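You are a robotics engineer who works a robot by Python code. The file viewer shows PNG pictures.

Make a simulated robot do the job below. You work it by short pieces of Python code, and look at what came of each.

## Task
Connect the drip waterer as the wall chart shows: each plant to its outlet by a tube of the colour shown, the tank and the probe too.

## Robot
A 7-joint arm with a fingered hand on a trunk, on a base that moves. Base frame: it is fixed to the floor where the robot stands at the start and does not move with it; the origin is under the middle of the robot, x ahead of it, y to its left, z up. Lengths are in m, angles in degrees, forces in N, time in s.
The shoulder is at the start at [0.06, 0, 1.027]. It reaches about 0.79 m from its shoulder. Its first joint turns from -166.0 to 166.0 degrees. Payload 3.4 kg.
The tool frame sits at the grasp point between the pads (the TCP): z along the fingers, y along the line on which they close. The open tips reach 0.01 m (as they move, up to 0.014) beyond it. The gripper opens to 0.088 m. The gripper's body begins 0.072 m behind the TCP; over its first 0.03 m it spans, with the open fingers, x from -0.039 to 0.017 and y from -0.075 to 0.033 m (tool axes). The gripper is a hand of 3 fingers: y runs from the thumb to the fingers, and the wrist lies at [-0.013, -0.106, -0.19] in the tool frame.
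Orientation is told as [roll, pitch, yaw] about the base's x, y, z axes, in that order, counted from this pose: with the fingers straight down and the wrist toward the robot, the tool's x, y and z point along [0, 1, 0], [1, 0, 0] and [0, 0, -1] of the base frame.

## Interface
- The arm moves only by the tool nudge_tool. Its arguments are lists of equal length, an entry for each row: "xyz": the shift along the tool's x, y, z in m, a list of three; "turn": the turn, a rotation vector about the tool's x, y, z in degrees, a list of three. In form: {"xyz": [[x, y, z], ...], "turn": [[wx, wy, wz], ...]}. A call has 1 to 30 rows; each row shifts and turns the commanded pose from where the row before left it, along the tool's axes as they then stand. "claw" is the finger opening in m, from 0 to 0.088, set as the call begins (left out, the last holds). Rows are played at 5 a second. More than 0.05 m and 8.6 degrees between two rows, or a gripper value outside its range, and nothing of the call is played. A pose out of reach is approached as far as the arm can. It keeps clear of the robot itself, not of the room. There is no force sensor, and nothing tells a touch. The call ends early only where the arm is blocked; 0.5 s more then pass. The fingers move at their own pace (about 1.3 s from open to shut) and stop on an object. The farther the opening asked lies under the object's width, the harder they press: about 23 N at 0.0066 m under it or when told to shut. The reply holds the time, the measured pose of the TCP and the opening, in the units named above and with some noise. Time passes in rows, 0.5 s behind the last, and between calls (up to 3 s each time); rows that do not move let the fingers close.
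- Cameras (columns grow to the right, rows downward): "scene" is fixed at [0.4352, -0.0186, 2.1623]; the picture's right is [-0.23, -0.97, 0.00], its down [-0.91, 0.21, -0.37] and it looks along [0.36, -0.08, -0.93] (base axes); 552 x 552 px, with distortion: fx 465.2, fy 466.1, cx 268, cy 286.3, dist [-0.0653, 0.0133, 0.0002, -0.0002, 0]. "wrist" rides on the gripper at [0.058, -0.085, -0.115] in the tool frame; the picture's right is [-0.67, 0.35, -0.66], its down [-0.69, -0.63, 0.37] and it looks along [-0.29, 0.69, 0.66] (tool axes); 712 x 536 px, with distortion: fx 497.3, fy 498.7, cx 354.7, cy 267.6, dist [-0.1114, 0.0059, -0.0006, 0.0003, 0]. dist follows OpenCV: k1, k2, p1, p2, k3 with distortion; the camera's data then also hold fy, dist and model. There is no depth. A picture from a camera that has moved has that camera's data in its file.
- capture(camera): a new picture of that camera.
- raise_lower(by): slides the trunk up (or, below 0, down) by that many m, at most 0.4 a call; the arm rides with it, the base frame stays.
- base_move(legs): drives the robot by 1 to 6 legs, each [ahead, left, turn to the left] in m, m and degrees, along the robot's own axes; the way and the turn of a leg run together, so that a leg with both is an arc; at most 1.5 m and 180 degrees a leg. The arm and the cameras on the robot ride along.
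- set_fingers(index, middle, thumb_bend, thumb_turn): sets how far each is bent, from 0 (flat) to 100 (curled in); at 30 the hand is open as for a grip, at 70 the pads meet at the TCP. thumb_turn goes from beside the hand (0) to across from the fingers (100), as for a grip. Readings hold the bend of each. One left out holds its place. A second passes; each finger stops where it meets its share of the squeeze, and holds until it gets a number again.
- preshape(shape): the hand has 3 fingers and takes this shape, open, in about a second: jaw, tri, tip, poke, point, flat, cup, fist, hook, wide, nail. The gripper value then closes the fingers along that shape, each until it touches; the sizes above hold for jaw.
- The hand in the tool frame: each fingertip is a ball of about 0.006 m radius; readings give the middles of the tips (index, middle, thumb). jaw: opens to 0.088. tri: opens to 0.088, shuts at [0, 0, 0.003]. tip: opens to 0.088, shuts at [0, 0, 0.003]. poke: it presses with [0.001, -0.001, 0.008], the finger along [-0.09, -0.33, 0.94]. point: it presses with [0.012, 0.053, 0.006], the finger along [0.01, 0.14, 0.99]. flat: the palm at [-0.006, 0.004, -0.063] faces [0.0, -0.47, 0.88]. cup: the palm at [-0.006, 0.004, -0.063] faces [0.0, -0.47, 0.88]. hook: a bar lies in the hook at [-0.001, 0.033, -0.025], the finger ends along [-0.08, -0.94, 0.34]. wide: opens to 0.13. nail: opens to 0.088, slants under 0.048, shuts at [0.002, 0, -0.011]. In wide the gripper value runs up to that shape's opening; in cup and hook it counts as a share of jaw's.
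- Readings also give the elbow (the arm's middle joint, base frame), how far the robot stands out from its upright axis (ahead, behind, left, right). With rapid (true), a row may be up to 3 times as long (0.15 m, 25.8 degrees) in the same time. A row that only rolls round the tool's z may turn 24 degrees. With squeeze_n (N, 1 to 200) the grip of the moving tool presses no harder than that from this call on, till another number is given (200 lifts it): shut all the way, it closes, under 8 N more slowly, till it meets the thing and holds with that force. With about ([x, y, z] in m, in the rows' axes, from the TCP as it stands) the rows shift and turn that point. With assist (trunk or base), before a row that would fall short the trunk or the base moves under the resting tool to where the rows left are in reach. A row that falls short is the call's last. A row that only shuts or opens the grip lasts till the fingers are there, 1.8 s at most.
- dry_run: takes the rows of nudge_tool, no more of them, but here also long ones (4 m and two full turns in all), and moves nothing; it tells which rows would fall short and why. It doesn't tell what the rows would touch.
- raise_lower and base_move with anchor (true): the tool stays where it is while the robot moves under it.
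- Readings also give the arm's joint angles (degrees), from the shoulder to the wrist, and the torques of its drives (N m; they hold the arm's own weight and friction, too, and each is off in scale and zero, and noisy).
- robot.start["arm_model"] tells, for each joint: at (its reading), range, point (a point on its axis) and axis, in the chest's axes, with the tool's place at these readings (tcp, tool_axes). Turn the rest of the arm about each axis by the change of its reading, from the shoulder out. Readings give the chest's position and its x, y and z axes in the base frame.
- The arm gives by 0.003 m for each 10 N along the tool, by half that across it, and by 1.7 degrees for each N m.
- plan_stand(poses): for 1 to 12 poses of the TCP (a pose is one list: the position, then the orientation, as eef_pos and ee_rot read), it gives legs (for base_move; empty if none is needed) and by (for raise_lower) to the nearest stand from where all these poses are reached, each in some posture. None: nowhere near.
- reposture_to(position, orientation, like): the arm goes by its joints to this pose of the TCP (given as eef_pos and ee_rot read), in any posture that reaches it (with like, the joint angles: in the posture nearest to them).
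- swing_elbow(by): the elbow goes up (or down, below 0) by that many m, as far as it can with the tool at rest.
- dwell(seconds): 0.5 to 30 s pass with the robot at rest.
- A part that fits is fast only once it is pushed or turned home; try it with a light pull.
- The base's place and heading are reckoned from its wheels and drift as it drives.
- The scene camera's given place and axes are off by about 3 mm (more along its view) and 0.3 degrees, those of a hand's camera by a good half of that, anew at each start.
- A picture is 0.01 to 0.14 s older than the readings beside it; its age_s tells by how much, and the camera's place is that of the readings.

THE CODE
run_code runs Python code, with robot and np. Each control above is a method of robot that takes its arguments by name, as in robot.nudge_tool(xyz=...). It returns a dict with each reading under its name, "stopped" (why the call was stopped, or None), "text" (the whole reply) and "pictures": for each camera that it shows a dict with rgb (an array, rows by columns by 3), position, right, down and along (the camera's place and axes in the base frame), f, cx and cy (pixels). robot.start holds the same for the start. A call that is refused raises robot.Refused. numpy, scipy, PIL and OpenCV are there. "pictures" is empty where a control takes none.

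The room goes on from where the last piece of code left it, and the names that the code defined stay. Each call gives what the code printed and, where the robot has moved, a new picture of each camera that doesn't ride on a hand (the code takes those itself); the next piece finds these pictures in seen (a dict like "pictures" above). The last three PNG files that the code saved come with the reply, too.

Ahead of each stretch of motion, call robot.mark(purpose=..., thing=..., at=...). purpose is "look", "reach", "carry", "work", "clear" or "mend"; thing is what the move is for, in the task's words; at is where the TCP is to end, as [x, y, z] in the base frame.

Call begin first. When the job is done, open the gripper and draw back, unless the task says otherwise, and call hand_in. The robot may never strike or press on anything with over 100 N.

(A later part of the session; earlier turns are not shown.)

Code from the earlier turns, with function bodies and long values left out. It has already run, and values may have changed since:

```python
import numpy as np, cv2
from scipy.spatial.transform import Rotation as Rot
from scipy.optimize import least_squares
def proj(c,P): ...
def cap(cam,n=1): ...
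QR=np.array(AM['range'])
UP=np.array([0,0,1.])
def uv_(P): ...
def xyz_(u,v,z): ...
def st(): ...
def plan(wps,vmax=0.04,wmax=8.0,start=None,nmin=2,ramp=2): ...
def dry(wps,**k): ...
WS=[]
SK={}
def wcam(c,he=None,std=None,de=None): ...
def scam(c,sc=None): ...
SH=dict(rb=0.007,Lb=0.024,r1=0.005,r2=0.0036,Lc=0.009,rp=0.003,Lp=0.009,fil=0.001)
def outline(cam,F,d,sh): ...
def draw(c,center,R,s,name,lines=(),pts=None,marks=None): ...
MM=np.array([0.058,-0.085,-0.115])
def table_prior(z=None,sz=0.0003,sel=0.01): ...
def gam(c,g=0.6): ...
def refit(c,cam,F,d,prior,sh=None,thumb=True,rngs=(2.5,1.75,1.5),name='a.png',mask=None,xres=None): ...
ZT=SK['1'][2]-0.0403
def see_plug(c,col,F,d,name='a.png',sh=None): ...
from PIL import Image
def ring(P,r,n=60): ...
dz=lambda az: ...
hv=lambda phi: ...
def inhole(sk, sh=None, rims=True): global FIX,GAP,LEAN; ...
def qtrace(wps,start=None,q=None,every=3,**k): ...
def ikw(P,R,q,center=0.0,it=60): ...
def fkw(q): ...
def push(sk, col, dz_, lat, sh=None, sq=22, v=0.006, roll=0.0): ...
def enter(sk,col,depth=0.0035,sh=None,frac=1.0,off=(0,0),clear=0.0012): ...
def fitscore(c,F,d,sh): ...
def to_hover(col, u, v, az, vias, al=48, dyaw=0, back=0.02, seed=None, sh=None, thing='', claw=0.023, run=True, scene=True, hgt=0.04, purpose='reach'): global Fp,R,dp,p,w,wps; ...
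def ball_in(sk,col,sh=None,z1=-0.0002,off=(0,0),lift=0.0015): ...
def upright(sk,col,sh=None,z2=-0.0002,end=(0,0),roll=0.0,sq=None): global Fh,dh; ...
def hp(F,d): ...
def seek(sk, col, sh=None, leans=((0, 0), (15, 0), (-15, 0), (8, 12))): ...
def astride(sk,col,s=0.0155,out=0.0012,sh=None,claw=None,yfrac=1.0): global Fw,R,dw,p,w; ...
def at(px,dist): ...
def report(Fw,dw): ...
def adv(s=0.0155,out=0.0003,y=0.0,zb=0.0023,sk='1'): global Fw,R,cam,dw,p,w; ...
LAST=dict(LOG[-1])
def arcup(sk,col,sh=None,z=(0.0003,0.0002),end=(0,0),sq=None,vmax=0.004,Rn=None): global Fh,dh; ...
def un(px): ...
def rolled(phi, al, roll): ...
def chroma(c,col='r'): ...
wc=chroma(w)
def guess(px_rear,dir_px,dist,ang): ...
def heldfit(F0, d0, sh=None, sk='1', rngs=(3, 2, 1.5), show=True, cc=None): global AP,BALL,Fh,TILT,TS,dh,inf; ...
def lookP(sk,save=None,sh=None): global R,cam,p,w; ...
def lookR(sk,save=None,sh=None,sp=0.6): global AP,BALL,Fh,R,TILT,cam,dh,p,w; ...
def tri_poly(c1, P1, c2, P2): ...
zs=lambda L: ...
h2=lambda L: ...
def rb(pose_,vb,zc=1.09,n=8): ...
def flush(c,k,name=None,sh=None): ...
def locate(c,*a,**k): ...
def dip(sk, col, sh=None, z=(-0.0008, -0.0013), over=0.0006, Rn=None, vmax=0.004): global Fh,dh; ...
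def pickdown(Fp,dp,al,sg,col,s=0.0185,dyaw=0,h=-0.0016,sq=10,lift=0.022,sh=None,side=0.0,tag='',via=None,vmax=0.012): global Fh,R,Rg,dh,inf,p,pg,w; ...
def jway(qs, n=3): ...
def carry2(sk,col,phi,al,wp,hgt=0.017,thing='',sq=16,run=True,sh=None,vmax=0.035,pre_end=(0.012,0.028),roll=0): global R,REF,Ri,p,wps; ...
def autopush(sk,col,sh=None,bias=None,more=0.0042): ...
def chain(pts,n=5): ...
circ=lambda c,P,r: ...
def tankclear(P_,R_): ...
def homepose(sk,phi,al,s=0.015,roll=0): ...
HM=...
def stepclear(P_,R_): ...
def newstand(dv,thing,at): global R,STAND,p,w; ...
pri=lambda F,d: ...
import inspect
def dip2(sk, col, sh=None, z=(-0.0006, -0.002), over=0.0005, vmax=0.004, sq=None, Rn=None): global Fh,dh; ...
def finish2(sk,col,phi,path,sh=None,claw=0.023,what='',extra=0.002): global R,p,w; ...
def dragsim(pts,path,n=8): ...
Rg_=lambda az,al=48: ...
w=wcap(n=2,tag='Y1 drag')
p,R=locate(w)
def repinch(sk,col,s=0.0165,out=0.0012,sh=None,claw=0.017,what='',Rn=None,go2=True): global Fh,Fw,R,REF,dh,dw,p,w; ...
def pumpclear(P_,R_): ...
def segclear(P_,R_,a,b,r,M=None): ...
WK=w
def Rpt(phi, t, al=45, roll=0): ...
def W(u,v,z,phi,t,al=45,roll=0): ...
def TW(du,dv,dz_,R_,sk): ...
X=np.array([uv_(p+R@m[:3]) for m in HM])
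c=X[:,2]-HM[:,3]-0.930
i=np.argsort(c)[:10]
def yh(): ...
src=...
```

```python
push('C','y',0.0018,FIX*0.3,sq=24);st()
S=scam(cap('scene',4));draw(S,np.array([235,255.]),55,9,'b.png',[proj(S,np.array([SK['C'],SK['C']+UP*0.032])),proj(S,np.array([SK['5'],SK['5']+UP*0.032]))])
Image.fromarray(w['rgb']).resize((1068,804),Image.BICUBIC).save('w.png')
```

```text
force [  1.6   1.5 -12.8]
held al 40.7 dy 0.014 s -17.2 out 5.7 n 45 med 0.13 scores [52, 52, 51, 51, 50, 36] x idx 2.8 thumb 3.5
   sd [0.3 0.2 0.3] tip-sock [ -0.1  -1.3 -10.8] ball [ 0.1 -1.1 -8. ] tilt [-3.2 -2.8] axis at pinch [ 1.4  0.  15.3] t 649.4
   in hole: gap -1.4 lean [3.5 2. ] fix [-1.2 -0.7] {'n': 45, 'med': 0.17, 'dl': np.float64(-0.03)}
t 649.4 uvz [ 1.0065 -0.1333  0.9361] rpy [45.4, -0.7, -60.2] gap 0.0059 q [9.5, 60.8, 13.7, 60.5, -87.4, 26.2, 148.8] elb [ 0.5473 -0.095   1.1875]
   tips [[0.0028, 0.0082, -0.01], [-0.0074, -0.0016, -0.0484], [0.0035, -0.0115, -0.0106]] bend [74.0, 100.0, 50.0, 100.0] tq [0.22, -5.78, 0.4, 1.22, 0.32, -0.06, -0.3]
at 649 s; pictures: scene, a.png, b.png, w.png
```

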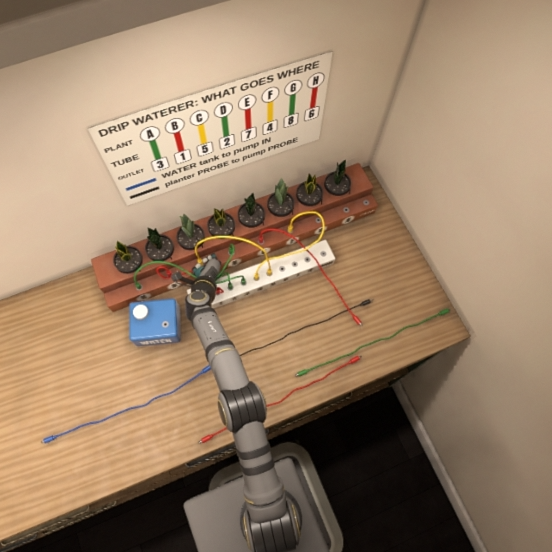

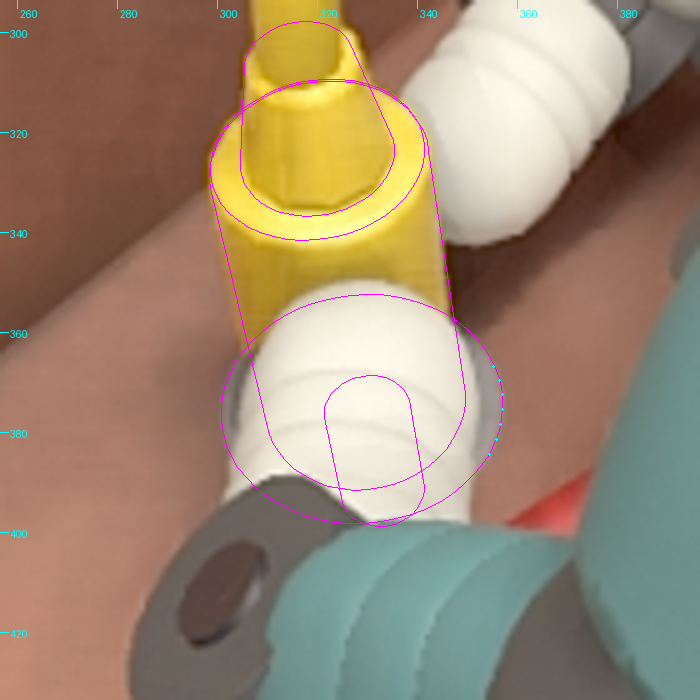

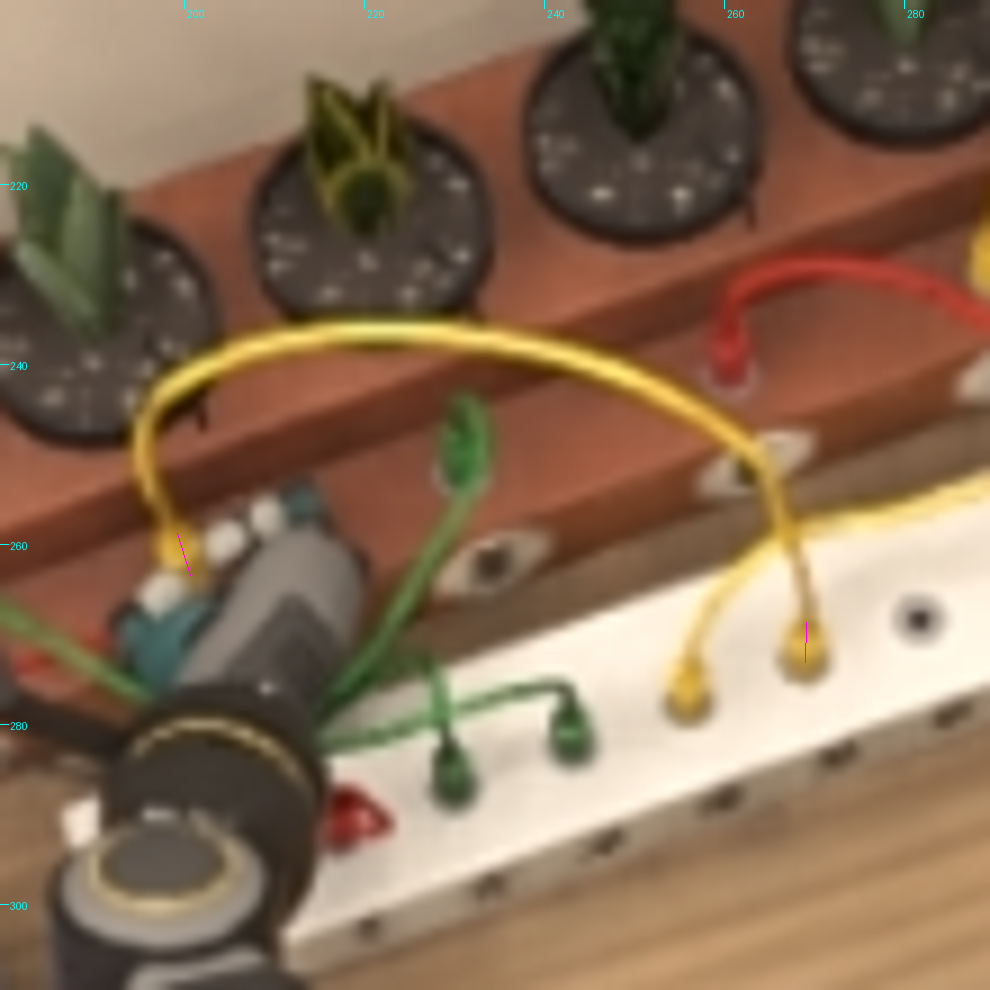

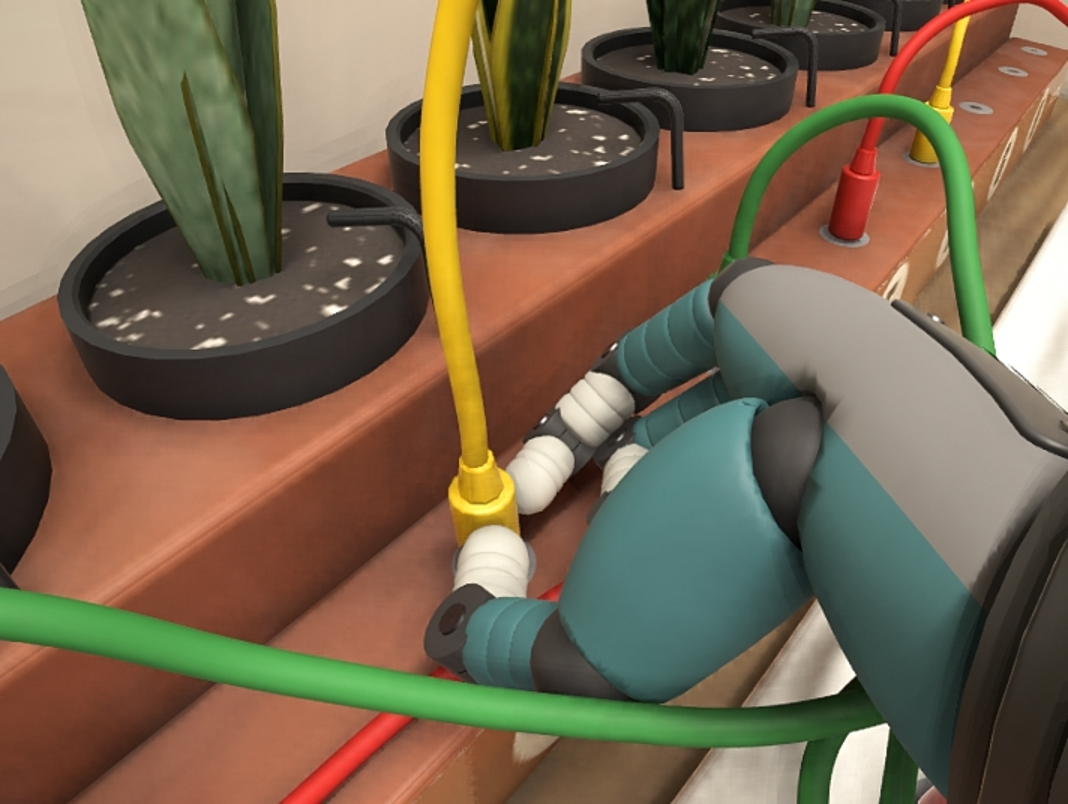

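```python
g0=GAP;push('C','y',0.0015,np.zeros(3),sq=24)
if GAP>g0-0.0007:
    if finish2('C','y',20,[(0.012,0.006),(0.025,0.055,0.004),(0.045,0.11,0.015),(0.10,0.14,0.025)],what='yellow tube plug in socket C',claw=0.021):
        flush(w,'C','b.png')
```

```text
force [  0.4   1.5 -12.6]
held al 42.7 dy -0.005 s -16.9 out 5.8 n 45 med 0.18 scores [47, 47, 46, 46, 45, 30] x idx 2.8 thumb 3.5
   sd [0.4 0.3 0.3] tip-sock [ -0.5  -0.2 -10.6] ball [-0.4 -0.2 -7.8] tilt [-1.7 -1. ] axis at pinch [ 0.3  0.2 15.3] t 650.2
   in hole: gap -1.8 lean [1.5 0.7] fix [-0.5 -0.2] {'n': 47, 'med': 0.19, 'dl': np.float64(0.01)}
pull [2.8 2.9 1.5]
held al 41.7 dy -0.009 s -17.5 out 6.0 n 44 med 0.23 scores [48, 47, 45, 45, 44, 42] x idx 2.8 thumb 3.5
   sd [0.4 0.3 0.3] tip-sock [ -0.2  -0.8 -10.7] ball [-0.  -0.7 -7.9] tilt [-3.1 -1.1] axis at pinch [ 1.3 -0.3 15.8] t 651.3
   in hole: gap -1.5 lean [3.3 0.2] fix [-1.1 -0.1] {'n': 41, 'med': 0.19, 'dl': np.float64(-0.0)}
t 655.0 uvz [ 0.9031 -0.1445  1.0788] rpy [45.3, -0.7, -60.0] gap 0.0212 q [20.3, 24.0, 19.8, 94.3, -75.6, 25.2, 139.9] elb [ 0.4372 -0.0949  1.3104]
   tips [[0.0021, 0.0171, -0.01], [-0.007, -0.0041, -0.0386], [0.0026, -0.0186, -0.0116]] bend [71.0, 93.0, 50.0, 100.0] tq [1.58, -10.65, 0.49, -4.8, -0.19, -0.04, -0.05]
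standing: gap 0.1 tilt [ 0.6 -1.7] rear [-0.3  0.6 24.4] 84 0.17 [0.42 0.08 0.61 0.82 0.6 ]
C ring off [-0.2 -0.1] r 9.0 22 | gap -0.2 tilt [-0.4 -1.4] 83 0.14
at 655 s; pictures: scene, w.png, a.png, b.png
```

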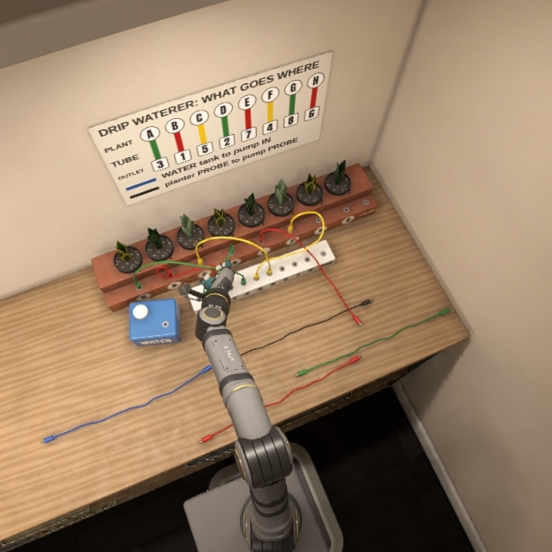

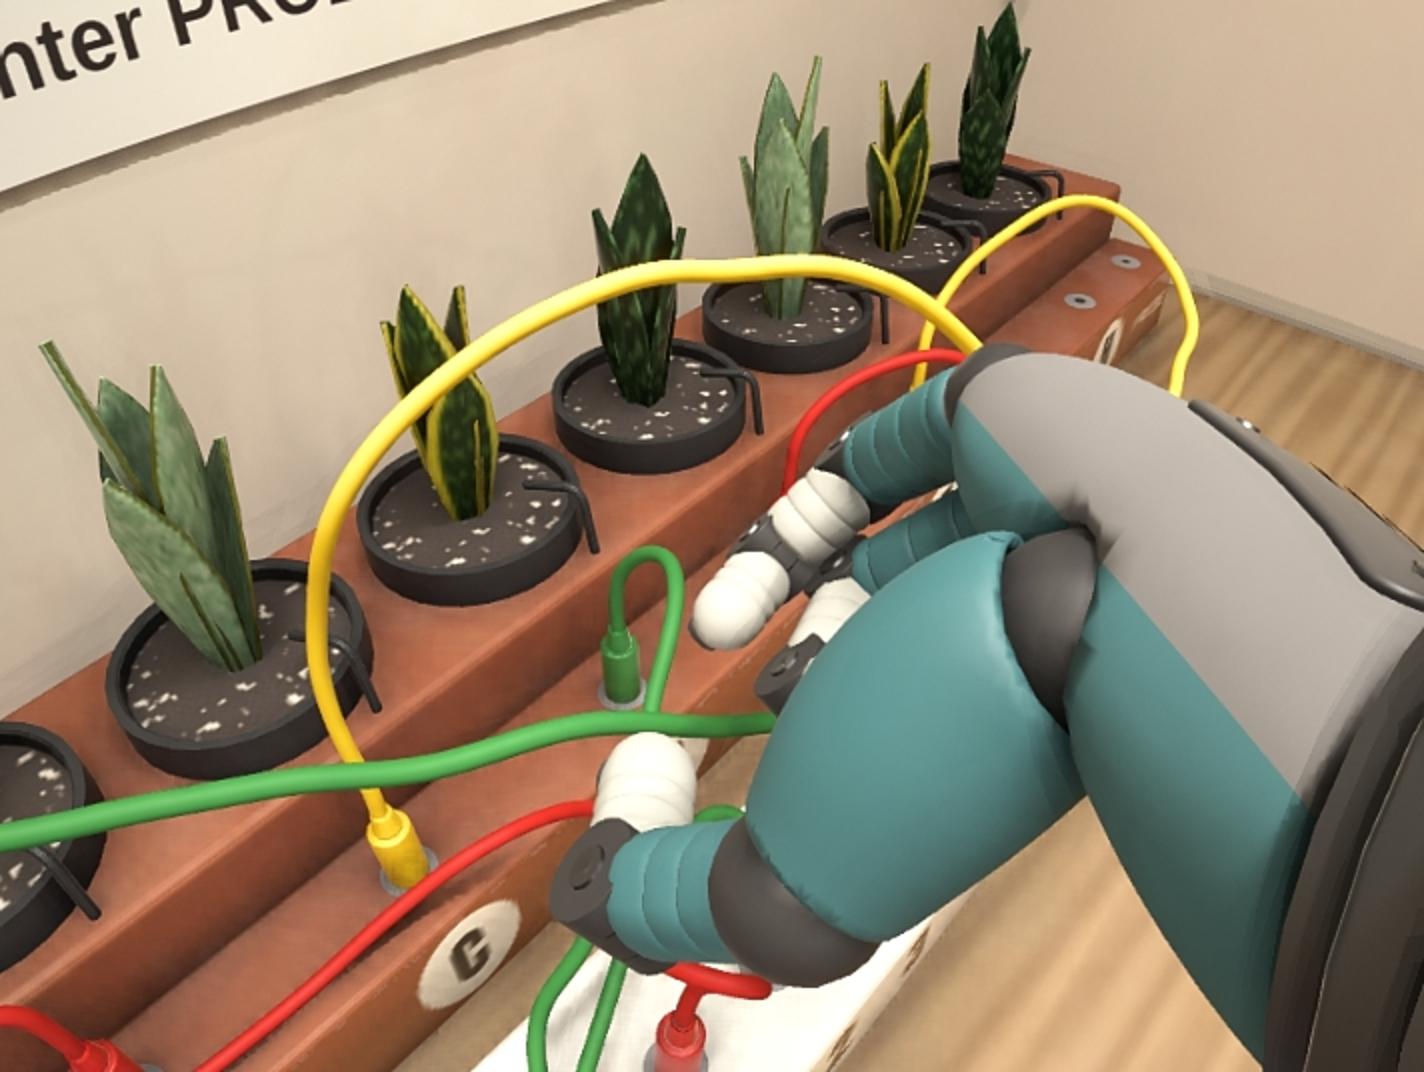

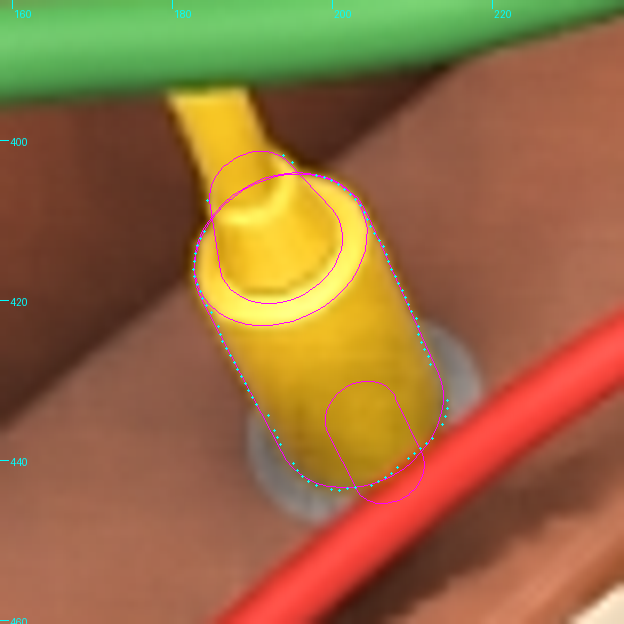

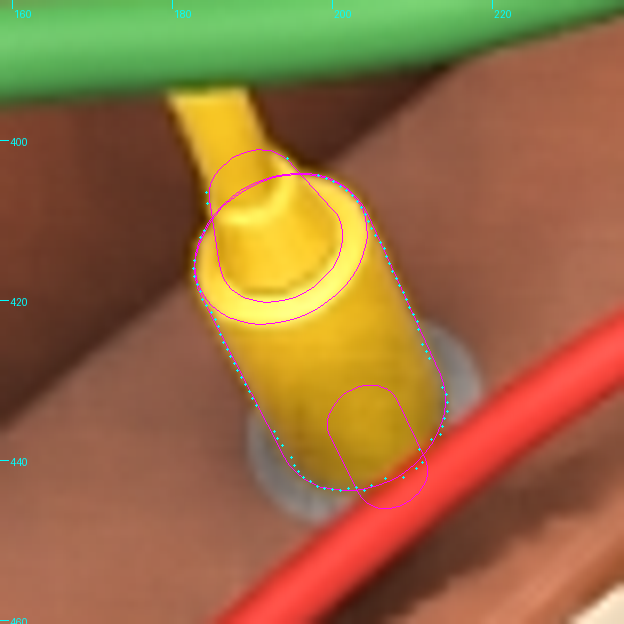

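```python
dp=dz(-80);Fp=xyz_(0.720,-0.041,ZT+0.0064)+dp*0.0124
Fb,db=see_plug(WK,'b',Fp,dp)
cam=wcam(WK,de=WK.get('de'));draw(gam(WK,0.5),np.array([185,330.]),90,5,'b.png',[])
```

```text
seen [ 0.7212 -0.0402  0.8859] az -77.4 el -0.1 moved [ 1.8  0.9 -0.3] h 6.1 84 0.15
at 655 s; pictures: a.png, b.png
```

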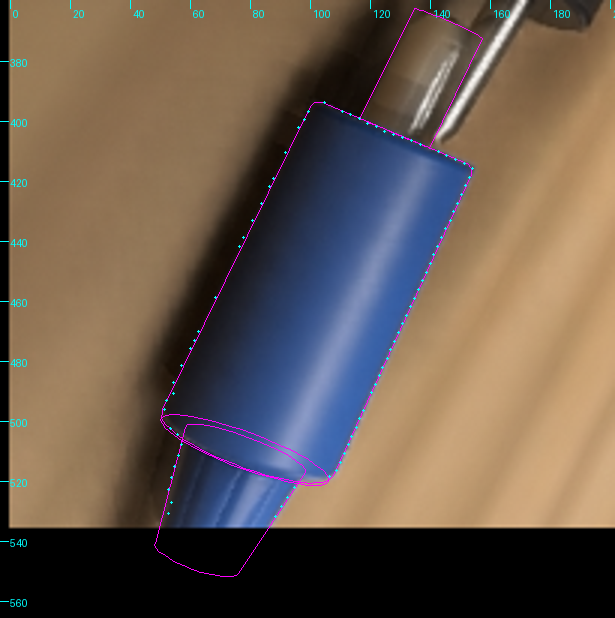

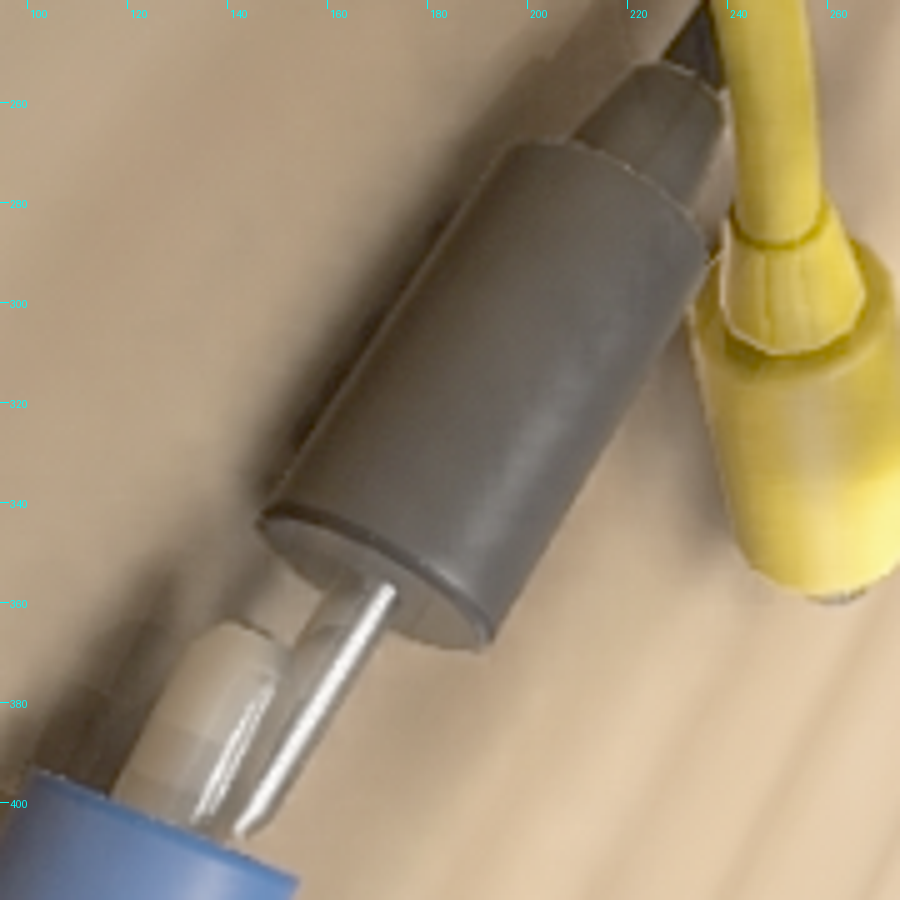

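```python
SHK=dict(SH,rp=0.00175,Lp=0.014,r2=0.0028)
dk=dz(89);Fk=xyz_(0.7195,-0.0675,ZT+0.0062)
cam=wcam(WK,de=WK.get('de'))
Fk,dk,ik_=refit(WK,cam,Fk,dk,table_prior(ZT+0.0062,0.0004,0.015),rngs=(8,5,2.5,1.5),sh=SHK,name=None);print(uv_(Fk),uv_(dk),ik_['n'],ik_['med'])
draw(gam(WK,0.5),np.array([185,330.]),90,5,'b.png',outline(cam,Fk,dk,SHK))
to_hover('b',0.7212,-0.0402,-77.4,[(0.83,-0.115,1.075,0.2),(0.74,-0.04,1.0,0.7)],al=48,thing='blue tube, right plug',run=False,scene=False)
```

```text
[ 0.7211 -0.0672  0.8864] [-0.016   0.9999  0.0056] 91 0.14
110 18 [  -9   24   19  129 -103   54   83]
116 18 [   5   27   34  129 -106   59   81]
116 18 [ -26   23    1  129 -100   48   85]
128 18 [-41  24 -14 129 -98  43  86]
17 rows: every row is in reach
fingertips at the last pose, as now bent (base frame): [[0.723, 0.11, 0.925], [0.698, 0.117, 0.951], [0.691, 0.098, 0.925]]
0 [ 0.894 -0.138  1.078] [ 21  22  21  97 -75  26 137] 0.0 cam [ 0.827 -0.069  1.199]
3 [ 0.827 -0.113  1.075] [ 23  10  25 109 -68  29 114] 0.0 cam [ 0.769 -0.026  1.188]
6 [ 0.784 -0.081  1.055] [ 20   5  29 117 -71  34 101] 0.0 cam [0.723 0.023 1.151]
9 [ 0.752 -0.05   1.02 ] [ 15   7  32 122 -78  42  92] 0.0 cam [0.681 0.064 1.096]
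12 [ 0.731 -0.034  0.979] [ 10  14  34 126 -90  49  86] 0.0 cam [0.644 0.081 1.033]
15 [ 0.719 -0.025  0.927] [   4   25   32  129 -104   57   82] 0.0 cam [0.611 0.08  0.963]
16 [ 0.718 -0.025  0.919] [   3   27   32  129 -106   58   82] 0.0 cam [0.608 0.078 0.953]
at 655 s; pictures: scene, b.png
```

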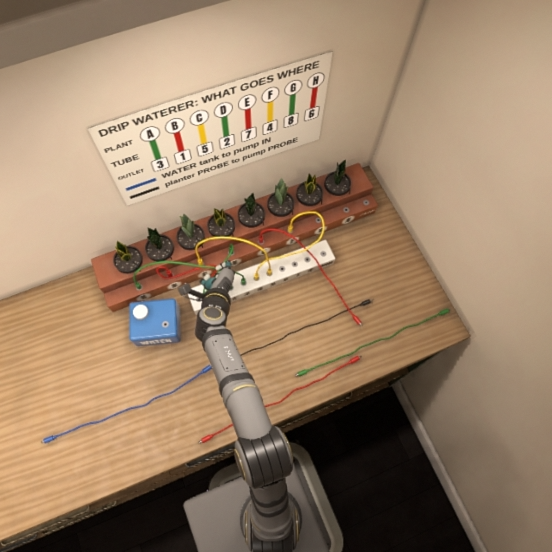

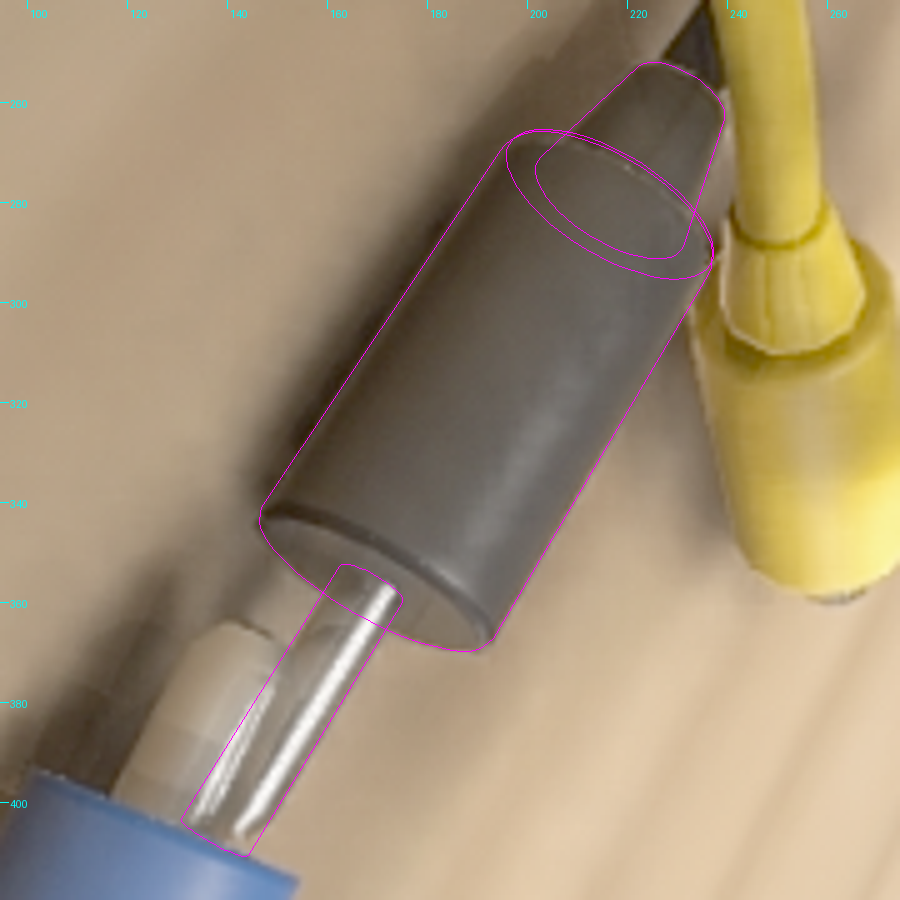

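```python
SHK=dict(SH,rp=0.00175,Lp=0.014,r2=0.0028,Lb=0.024)
to_hover('b',0.7212,-0.0402,-77.4,[(0.83,-0.115,1.075,0.2),(0.74,-0.04,1.0,0.7)],al=48,dyaw=-4,thing='blue tube, right plug',scene=False,hgt=0.036)
```

```text
110 20 [-10  26  19 126 -99  56  83]
115 20 [   2   29   32  126 -103   62   82]
116 20 [-28  25   0 126 -95  50  84]
128 20 [-42  26 -14 126 -92  45  84]
17 rows: every row is in reach
fingertips at the last pose, as now bent (base frame): [[0.724, 0.109, 0.92], [0.699, 0.118, 0.947], [0.69, 0.099, 0.921]]
t 658.8 uvz [ 0.7166 -0.0257  0.9158] rpy [-48.1, 0.3, 17.9] gap 0.0228 q [1.9, 28.9, 32.0, 126.0, -101.8, 61.8, 81.0] elb [ 0.4603 -0.0447  1.301 ]
   tips [[0.0016, 0.0181, -0.0091], [-0.007, -0.0041, -0.0386], [0.0026, -0.0186, -0.0116]] bend [70.0, 93.0, 50.0, 100.0] tq [0.83, -8.27, 0.6, -3.09, -0.36, 0.62, -0.03]
seen [ 0.722  -0.0398  0.8861] az -75.4 el -1.1 moved [ 1.2  0.5 -0.3] h 6.3 83 0.15
at 659 s; pictures: scene, w.png, a.png
```

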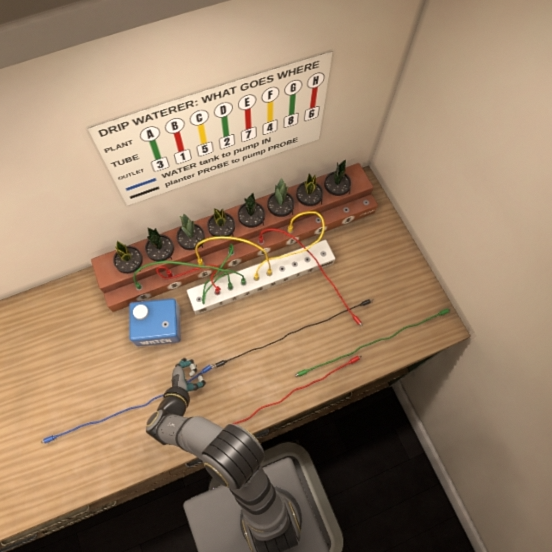

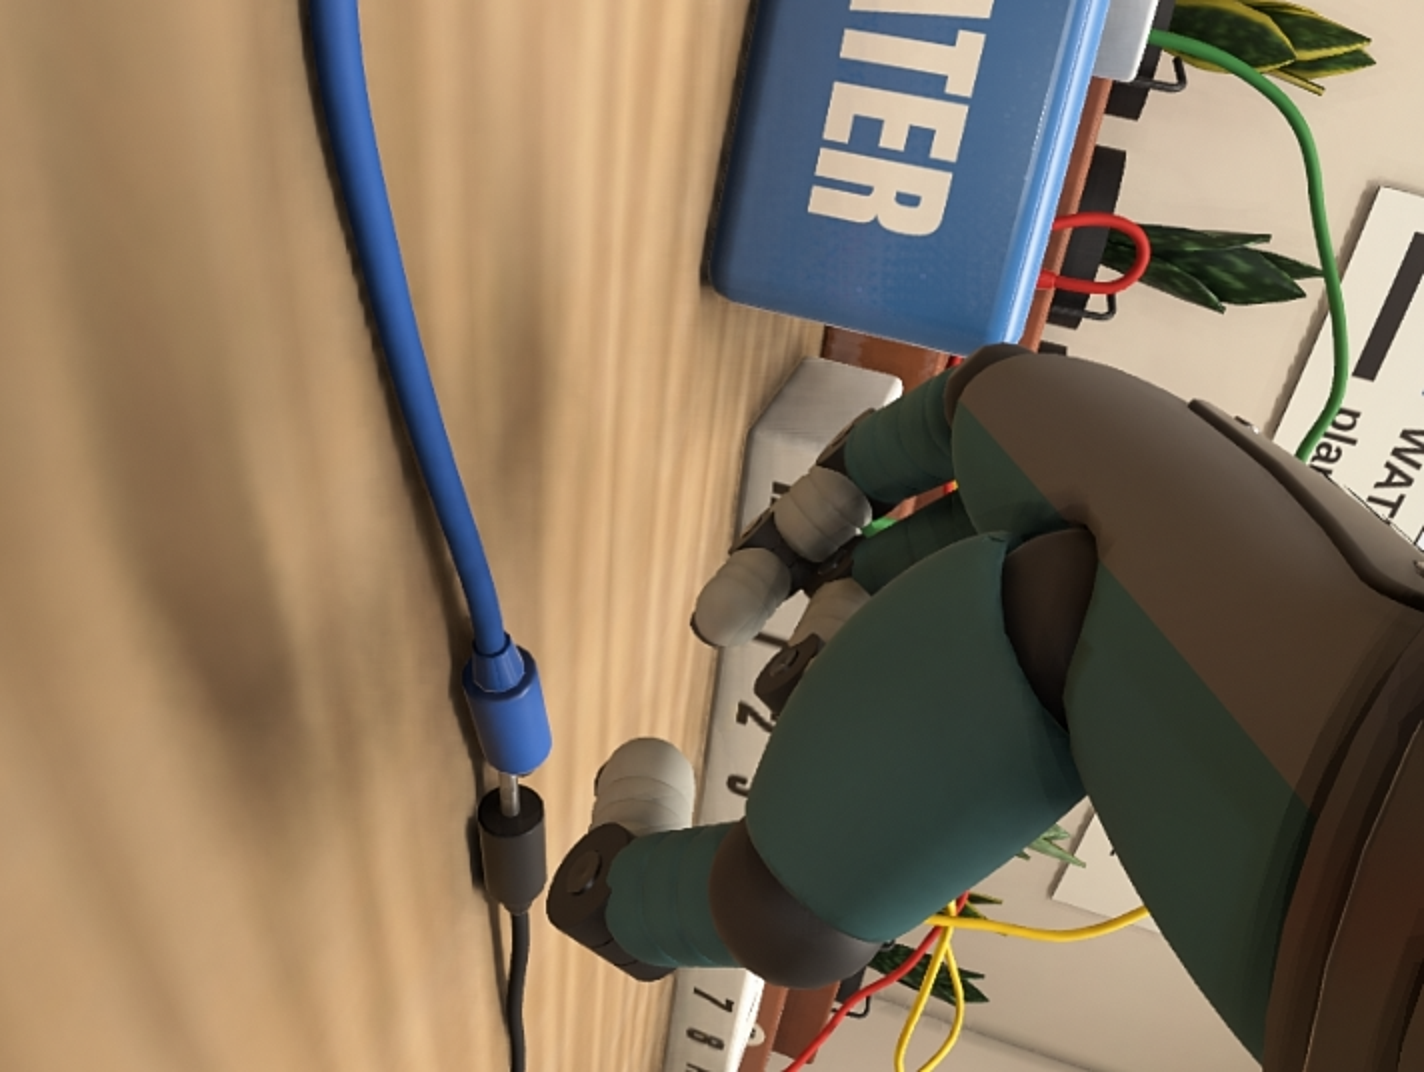

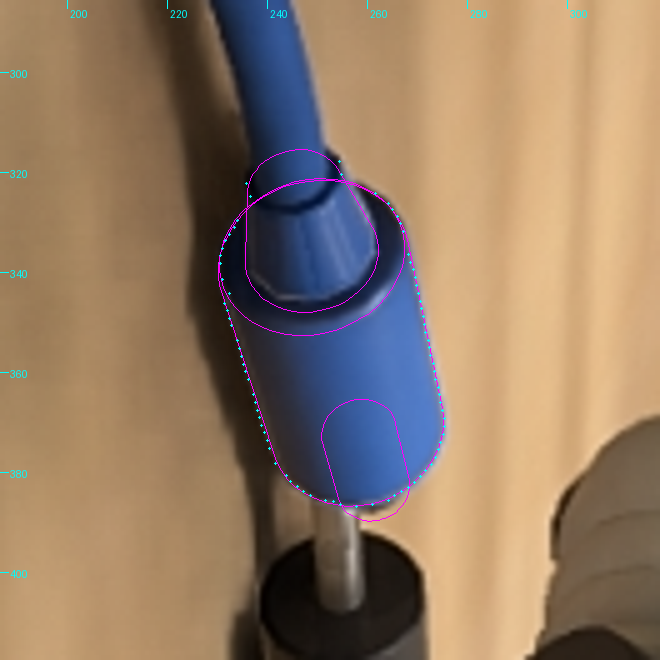

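```python
pickdown(Fp,dp,47,-1,'b',s=0.018,h=-0.002,dyaw=-2,tag='blue R')
```

```text
down force [ 0.3 -0.5 -7.2] closed [-4.1  0.3 -8.1] gap 0.0146
t 662.6 uvz [ 0.7221 -0.0453  0.8982] rpy [-47.0, 0.0, 22.2] gap 0.0096 q [4.8, 29.1, 28.7, 129.4, -112.2, 56.1, 85.8] elb [ 0.4651 -0.0576  1.2988]
   tips [[0.0028, 0.0092, -0.011], [-0.0063, -0.0025, -0.0465], [0.0021, -0.0125, -0.0121]] bend [74.0, 99.0, 50.0, 100.0] tq [1.39, -8.84, 0.55, -3.06, -0.18, 0.5, -0.04]
held al 46.1 dy 0.005 s -17.6 out 0.8 n 62 med 0.08 scores [58, 57, 57, 56, 56, 53] x idx 2.8 thumb 2.1
at 663 s; pictures: scene, a.png
```

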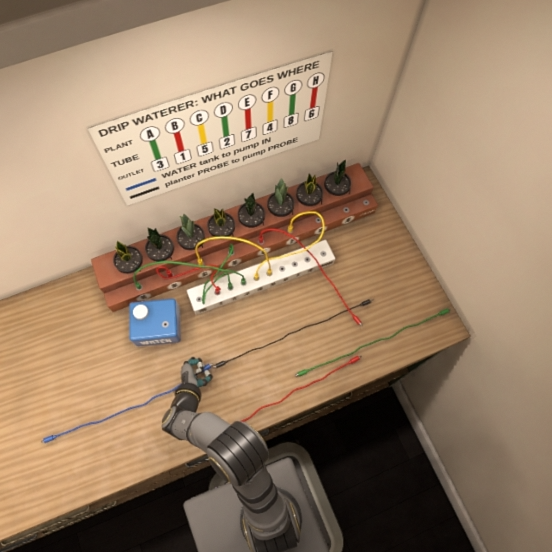

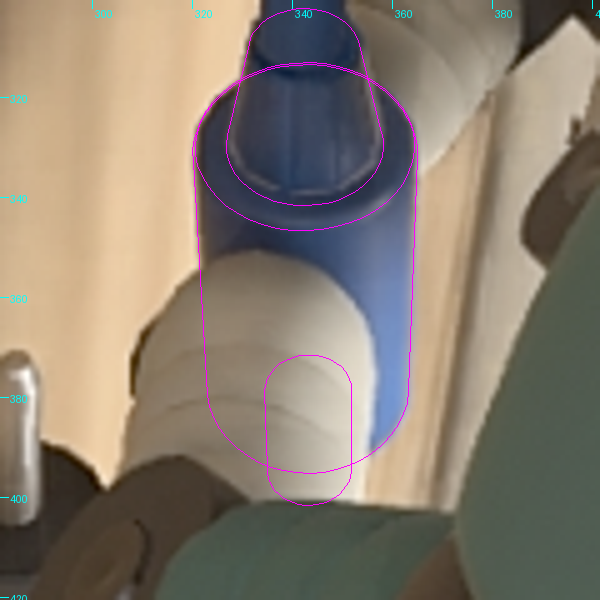

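```python
S=scam(cap('scene',8))
mk=[proj(S,np.array([SK[k],SK[k]+UP*0.032])) for k in ('1','2','3','IN','T') if k in SK];print(SK.keys())
draw(S,np.array([205,290.]),50,10,'b.png',mk)
wc=[c for c in WS if c['tag']=='C clear'][-1];cam=wcam(wc,de=wc['de'])
draw(gam(wc,0.8),np.array([330,450.]),90,5,'a.png',[proj(cam,ring(SK['IN'],0.009))])
```

```text
dict_keys(['A', 'B', 'C', 'D', 'E', 'F', 'G', 'H', 'PR', '1', '2', '3', '4', '5', '6', '7', '8', 'IN', 'pr', 'T'])
Traceback (most recent call last):
  File "code393", line 4, in <module>
    wc=[c for c in WS if c['tag']=='C clear'][-1];cam=wcam(wc,de=wc['de'])
                         ~^^^^^^^
KeyError: 'tag'
at 663 s; pictures: b.png
```

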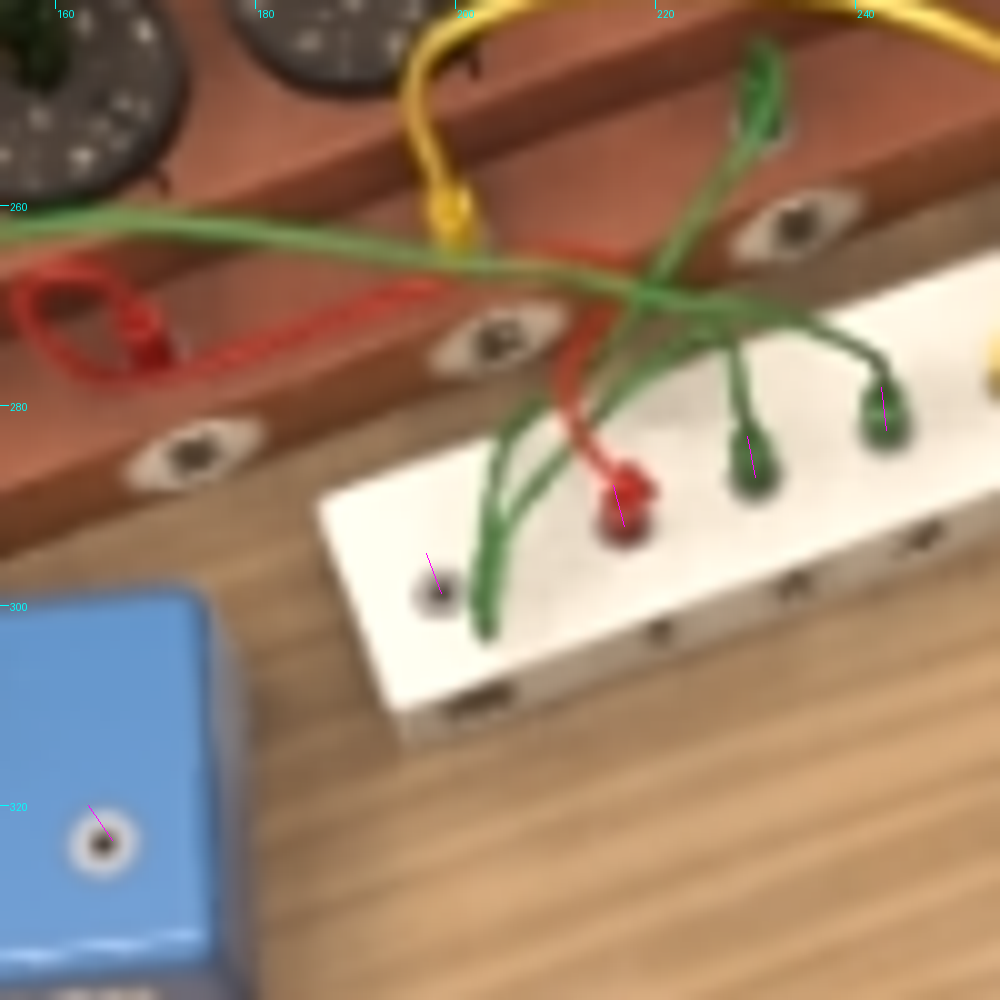

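```python
print(uv_(SK['IN']),uv_(SK['1']))
P1=uv_(SK['1'])
for al in (45,35):
  for phi in (-25,-18,-12,-6,0):
    P_,R_=homepose('IN',phi,al,s=0.0165);Pa=P_+UP*0.015-hv(phi)*0.045
    print(al,phi,'tank',np.round(tankclear(P_,R_)[0],4),np.round(tankclear(Pa,R_)[0],4),'plug1',segclear(P_,R_,P1,P1+[0,0,0.02],0.0065),segclear(P_,R_,P1,P1+[0,0,0.08],0.003),'pump',pumpclear(P_,R_)[0],'cam',uv_(P_+R_@MM).round(3))
B0=[(0.722,-0.04),(0.703,0.04),(0.695,0.15),(0.704,0.28),(0.703,0.415)]
for path in ([(0.68,-0.12),(0.64,-0.22),(0.63,-0.32)],[(0.66,-0.1),(0.61,-0.2),(0.60,-0.33)]):
    for n in (2,3,5):
        X,az,L=dragsim(B0,path,n);print(n,X[-1],az,round(L,3))
```

```text
[ 0.9105 -0.0875  0.9201] [ 0.9097 -0.1424  0.9201]
45 -25 tank 0.0134 0.0112 plug1 0.0217 0.0244 pump 0.0104 cam [0.915 0.003 1.05 ]
45 -18 tank 0.0154 0.0174 plug1 0.0177 0.0196 pump 0.0104 cam [0.904 0.003 1.05 ]
45 -12 tank 0.0177 0.0236 plug1 0.0142 0.0155 pump 0.0104 cam [0.894 0.002 1.05 ]
45 -6 tank 0.0203 0.0301 plug1 0.0107 0.0116 pump 0.0104 cam [ 0.885 -0.     1.05 ]
45 0 tank 0.0233 0.0368 plug1 0.0076 0.0081 pump 0.0104 cam [ 0.876 -0.003  1.05 ]
35 -25 tank -0.0005 0.0086 plug1 0.0229 0.026 pump 0.0086 cam [0.898 0.011 1.042]
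35 -18 tank 0.0 0.0155 plug1 0.0189 0.0217 pump 0.0086 cam [0.886 0.009 1.042]
35 -12 tank 0.0042 0.0223 plug1 0.0153 0.0175 pump 0.0086 cam [0.876 0.006 1.042]
35 -6 tank 0.0109 0.0296 plug1 0.0115 0.0133 pump 0.0086 cam [0.866 0.002 1.042]
35 0 tank 0.0191 0.037 plug1 0.0079 0.0095 pump 0.0086 cam [ 0.857 -0.003  1.042]
2 [0.689 0.133] 84.0 0.458
3 [0.694 0.133] 85.0 0.458
5 [0.697 0.132] 86.0 0.458
2 [0.676 0.12 ] 81.0 0.458
3 [0.684 0.119] 81.0 0.458
5 [0.69  0.118] 83.0 0.458
at 663 s; pictures: none, as the robot has not moved
```

```python
wpB=[W(0.685,-0.11,0.925,78,0),W(0.625,-0.24,0.93,52,0),W(0.605,-0.372,0.935,42,0.05),W(0.68,-0.375,0.975,32,0.35),W(0.77,-0.32,1.0,20,0.75),W(0.82,-0.2,0.995,5,1.0),W(0.84,-0.105,0.972,-5,1.03),W(0.862,-0.082,0.956,-6,1.03)]
r=dry(wpB,start=(p,R),vmax=0.04);qtrace(wpB,start=(p,R),vmax=0.04,every=2)
print(min(tankclear(*a)[0] for a in plan(wpB,start=(p,R))[2]))
```

```text
27 rows: every row is in reach
fingertips at the last pose, as now bent (base frame): [[0.863, 0.052, 0.955], [0.829, 0.062, 0.972], [0.86, 0.073, 0.955]]
0 [ 0.72  -0.053  0.904] [   5   28   29  129 -109   57   85] 0.0 cam [0.616 0.055 0.94 ]
2 [ 0.697 -0.095  0.916] [  8  25  28 129 -97  59  85] 0.0 cam [0.622 0.035 0.955]
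4 [ 0.662 -0.157  0.921] [ 13  22  25 131 -89  61  85] 0.0 cam [ 0.625 -0.012  0.962]
6 [ 0.626 -0.228  0.923] [ 20  20  20 132 -87  60  86] 0.0 cam [ 0.625 -0.079  0.964]
8 [ 0.609 -0.305  0.925] [ 28  20  14 129 -89  53  83] 0.0 cam [ 0.626 -0.158  0.969]
10 [ 0.599 -0.379  0.929] [ 36  23   8 121 -89  46  77] 0.1 cam [ 0.63  -0.236  0.979]
12 [ 0.635 -0.378  0.948] [ 41  21  11 113 -73  39  71] 0.0 cam [ 0.666 -0.249  1.027]
14 [ 0.686 -0.377  0.968] [ 45  23  15 104 -57  35  65] 0.0 cam [ 0.708 -0.264  1.071]
16 [ 0.728 -0.359  0.982] [ 46  23  17 102 -50  29  72] 0.1 cam [ 0.733 -0.26   1.1  ]
18 [ 0.767 -0.326  0.989] [ 42  22  15 105 -50  20  88] 0.0 cam [ 0.75  -0.241  1.117]
20 [ 0.802 -0.268  0.988] [ 13  21  -7 111 -82  14 145] 0.1 cam [ 0.768 -0.187  1.115]
22 [ 0.828 -0.193  0.985] [  19   23   15  114 -103   34  172] 37.8 cam [ 0.781 -0.111  1.107]
24 [ 0.842 -0.117  0.967] [  41   51   62  107 -114   76  172] 33.6 cam [ 0.803 -0.029  1.088]
26 [ 0.868 -0.083  0.947] [  38   78   77   97 -133   96  172] 0.2 cam [0.831 0.006 1.067]
0.03141913057075991
at 663 s; pictures: scene
```

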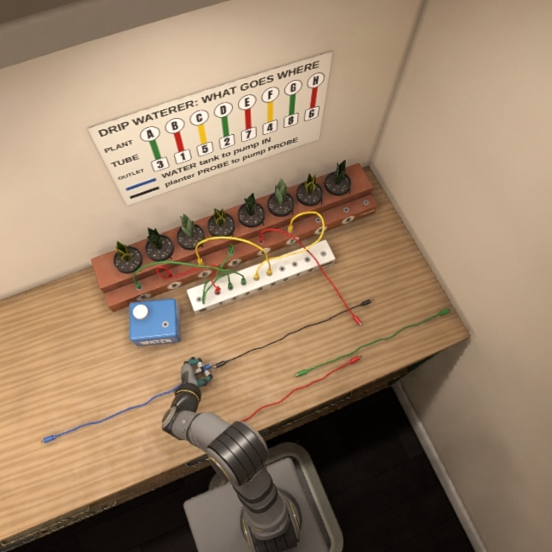

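```python
print(QR.T)
P_,R_=homepose('IN',-6,44,s=0.03)
for seed in ([0,40,0,95,60,-40,10],[0,40,0,95,-110,40,165],[-30,45,-35,95,40,-30,40]):
    q,e=ikw(P_,R_,np.array(seed,float),0.3,80);print(np.round(q),e)
P_,R_=homepose('T',20,44,s=0.03)
for seed in ([0,40,0,95,60,-40,10],[0,40,0,95,-110,40,165],[-30,45,-35,95,-40,30,120]):
    q,e=ikw(P_,R_,np.array(seed,float),0.3,80);print('T',np.round(q),e)
```

```text
[[-164.  -84. -147.    2. -164. -115. -172.]
 [ 164.  118.  147.  147.  164.  115.  172.]]
[  1.  50.  18.  80.  93. -58.  -4.] 1.9477650848303297e-06
[-49.  69. -62.  80.   3.  30. 135.] 9.614488157213644e-05
[ -8.  49.   5.  80. 102. -52.  -4.] 1.177534001980162e-05
T [ -7.  31.  14. 104.  84. -41.   0.] 2.68401414171174e-07
T [  34.   59.   70.  104. -122.   73.  167.] 9.294866607905596e-05
T [-70.  55. -67. 104.  19.   9. 103.] 3.4160250881560103e-06
at 663 s; pictures: none, as the robot has not moved
```

```python
def ikq3(P_,R_,q,q3):
    q=np.array(q,float);q[2]=q3;idx=[0,1,3,4,5,6]
    def fn(x):
        qq=q.copy();qq[idx]=x;a,b=fkw(qq);return np.r_[(a-P_)*1000,Rot.from_matrix(b@R_.T).as_rotvec()*200]
    o=least_squares(fn,q[idx]);q[idx]=o.x;return q,np.abs(o.fun).max()
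for phi in (-6,0):
  for al in (44,35):
    P_,R_=homepose('IN',phi,al,s=0.03);q=np.array([-49,69,-62,80,3,30,135.])
    for q3 in (-60,-45,-30,-15,0,15):
        q,e=ikq3(P_,R_,q,q3);print(phi,al,np.round(q),round(e,2))
```

```text
-6 44 [-48.  68. -60.  80.  -2.  30. 137.] 0.0
-6 44 [-41.  59. -45.  80. -29.  33. 155.] 0.0
-6 44 [-32.  53. -30.  80. -49.  38. 166.] 0.0
-6 44 [-22.  50. -15.  80. -64.  44. 172.] 0.0
-6 44 [-11.  49.   0.  80. -75.  50. 175.] 0.0
-6 44 [ -1.  50.  15.  80. -85.  57. 176.] 0.0
-6 35 [-51.  69. -60.  85. -16.  23. 159.] 0.0
-6 35 [-43.  60. -45.  85. -48.  29. 179.] 0.0
-6 35 [-33.  53. -30.  85. -66.  36. 188.] 0.0
-6 35 [-23.  50. -15.  85. -79.  43. 192.] 0.0
-6 35 [-12.  49.   0.  85. -88.  50. 193.] 0.0
-6 35 [ -1.  50.  15.  85. -97.  57. 193.] 0.0
0 44 [-49.  65. -60.  85.  -0.  22. 132.] 0.0
0 44 [-41.  56. -45.  85. -35.  25. 156.] 0.0
0 44 [-31.  50. -30.  85. -56.  31. 168.] 0.0
0 44 [-21.  47. -15.  85. -70.  38. 174.] 0.0
0 44 [-10.  46.   0.  85. -81.  44. 176.] 0.0
0 44 [  1.  47.  15.  85. -90.  51. 177.] 0.0
0 35 [-52.  67. -60.  90. -23.  15. 161.] 0.0
0 35 [-43.  57. -45.  90. -60.  22. 188.] 0.0
0 35 [-33.  51. -30.  90. -77.  30. 195.] 0.0
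0 35 [-22.  47. -15.  90. -88.  38. 197.] 0.0
0 35 [-10.  46.   0.  90. -96.  45. 196.] 0.0
0 35 [   1.   47.   15.   90. -103.   52.  195.] 0.0
at 663 s; pictures: none, as the robot has not moved
```

```python
def track(wps,q=None,start=None,**k):
    x,t,poses=plan(wps,start=start,**k);q=np.array(LAST['joint angles'] if q is None else q,float);Q=[]
    for P_,R_ in poses: q,e=ikw(P_,R_,q,0.0,30);Q.append(np.r_[q,e*1e3])
    return np.array(Q)
base=[W(0.685,-0.11,0.925,78,0),W(0.625,-0.24,0.93,52,0),W(0.605,-0.372,0.935,42,0.05)]
tail=[W(0.84,-0.105,0.972,-4,1.08),W(0.862,-0.082,0.956,-6,1.03)]
for nm,mid in dict(a=[W(0.68,-0.375,0.975,42,0.5),W(0.76,-0.33,0.99,40,1.05),W(0.81,-0.22,0.99,20,1.25)],
                   b=[W(0.68,-0.375,0.975,45,0.55),W(0.76,-0.33,0.99,40,1.15),W(0.81,-0.22,0.99,15,1.3)],
                   c=[W(0.68,-0.375,0.97,50,0.5),W(0.76,-0.33,0.98,48,1.0),W(0.81,-0.22,0.975,25,1.15)],
                   d=[W(0.68,-0.375,0.97,50,0.5),W(0.76,-0.33,0.98,48,1.0),W(0.81,-0.22,0.975,30,1.1)]).items():
    Q=track(base+mid+tail,start=(p,R));print(nm,len(Q));print(Q[10::2].round().astype(int),Q[-1].round())
```

```text
a 31
[[ 36  23   8 121 -89  46  77   0]
 [ 43  18  10 119 -78  31  71   0]
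 [ 52  18  16 113 -54  21  52   0]
 [ 69  23  31 108 -30  16  32   0]
 [ 86  31  49 107 -17  12  22   0]
 [ 96  44  61 107 -12   7  17   0]
 [ 97  52  66 112  -9  -5  19   0]
 [ 84  50  63 122   3 -34  25   0]
 [ 64  46  61 124  32 -56  20   0]
 [ 41  50  60 111  59 -75  10   0]
 [ 29  58  58  97  66 -81   2   0]] [ 29.  58.  58.  97.  66. -81.   2.   0.]
b 32
[[ 36  23   8 121 -89  45  77   0]
 [ 43  18  10 120 -78  29  70   0]
 [ 55  18  17 114 -52  19  48   0]
 [ 76  24  37 109 -26  15  24   0]
 [ 91  34  53 107 -15  13  15   0]
 [100  47  64 107 -10   9  11   0]
 [103  62  71 108  -9   4   8   0]
 [ 97  63  70 119  -3 -23  13   0]
 [ 80  64  69 125  10 -57  16   0]
 [ 59  61  72 119  39 -77   7   0]
 [ 39  67  70 102  54 -89  -1   0]] [ 35.  69.  69.  97.  56. -90.  -3.   0.]
c 31
[[ 36  23   8 121 -90  46  78   0]
 [ 43  18   9 120 -80  30  70   0]
 [ 55  18  17 114 -53  18  45   0]
 [ 76  26  38 108 -27  16  19   0]
 [ 89  36  53 104 -17  16  10   0]
 [ 95  49  62 103 -12  14   7   0]
 [ 94  53  65 108  -7   1  11   0]
 [ 80  46  59 120   7 -28  20   0]
 [ 58  40  55 122  38 -49  18   0]
 [ 37  46  54 111  63 -71  11   0]
 [ 26  54  53  97  70 -77   4   0]] [ 26.  54.  53.  97.  70. -77.   4.   0.]
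d 31
[[ 36  23   8 121 -89  46  77   0]
 [ 43  18  10 120 -79  29  69   0]
 [ 56  19  18 114 -51  18  43   0]
 [ 78  26  39 107 -26  16  18   0]
 [ 90  37  54 104 -16  16  10   0]
 [ 95  50  63 102 -12  14   7   0]
 [ 91  50  63 110  -6  -2  13   0]
 [ 75  41  56 120  10 -26  22   0]
 [ 51  35  49 121  43 -45  17   0]
 [ 32  42  48 111  66 -67  13   0]
 [ 23  51  47  97  73 -74   5   0]] [ 23.  51.  47.  97.  73. -74.   5.   0.]
at 663 s; pictures: none, as the robot has not moved
```

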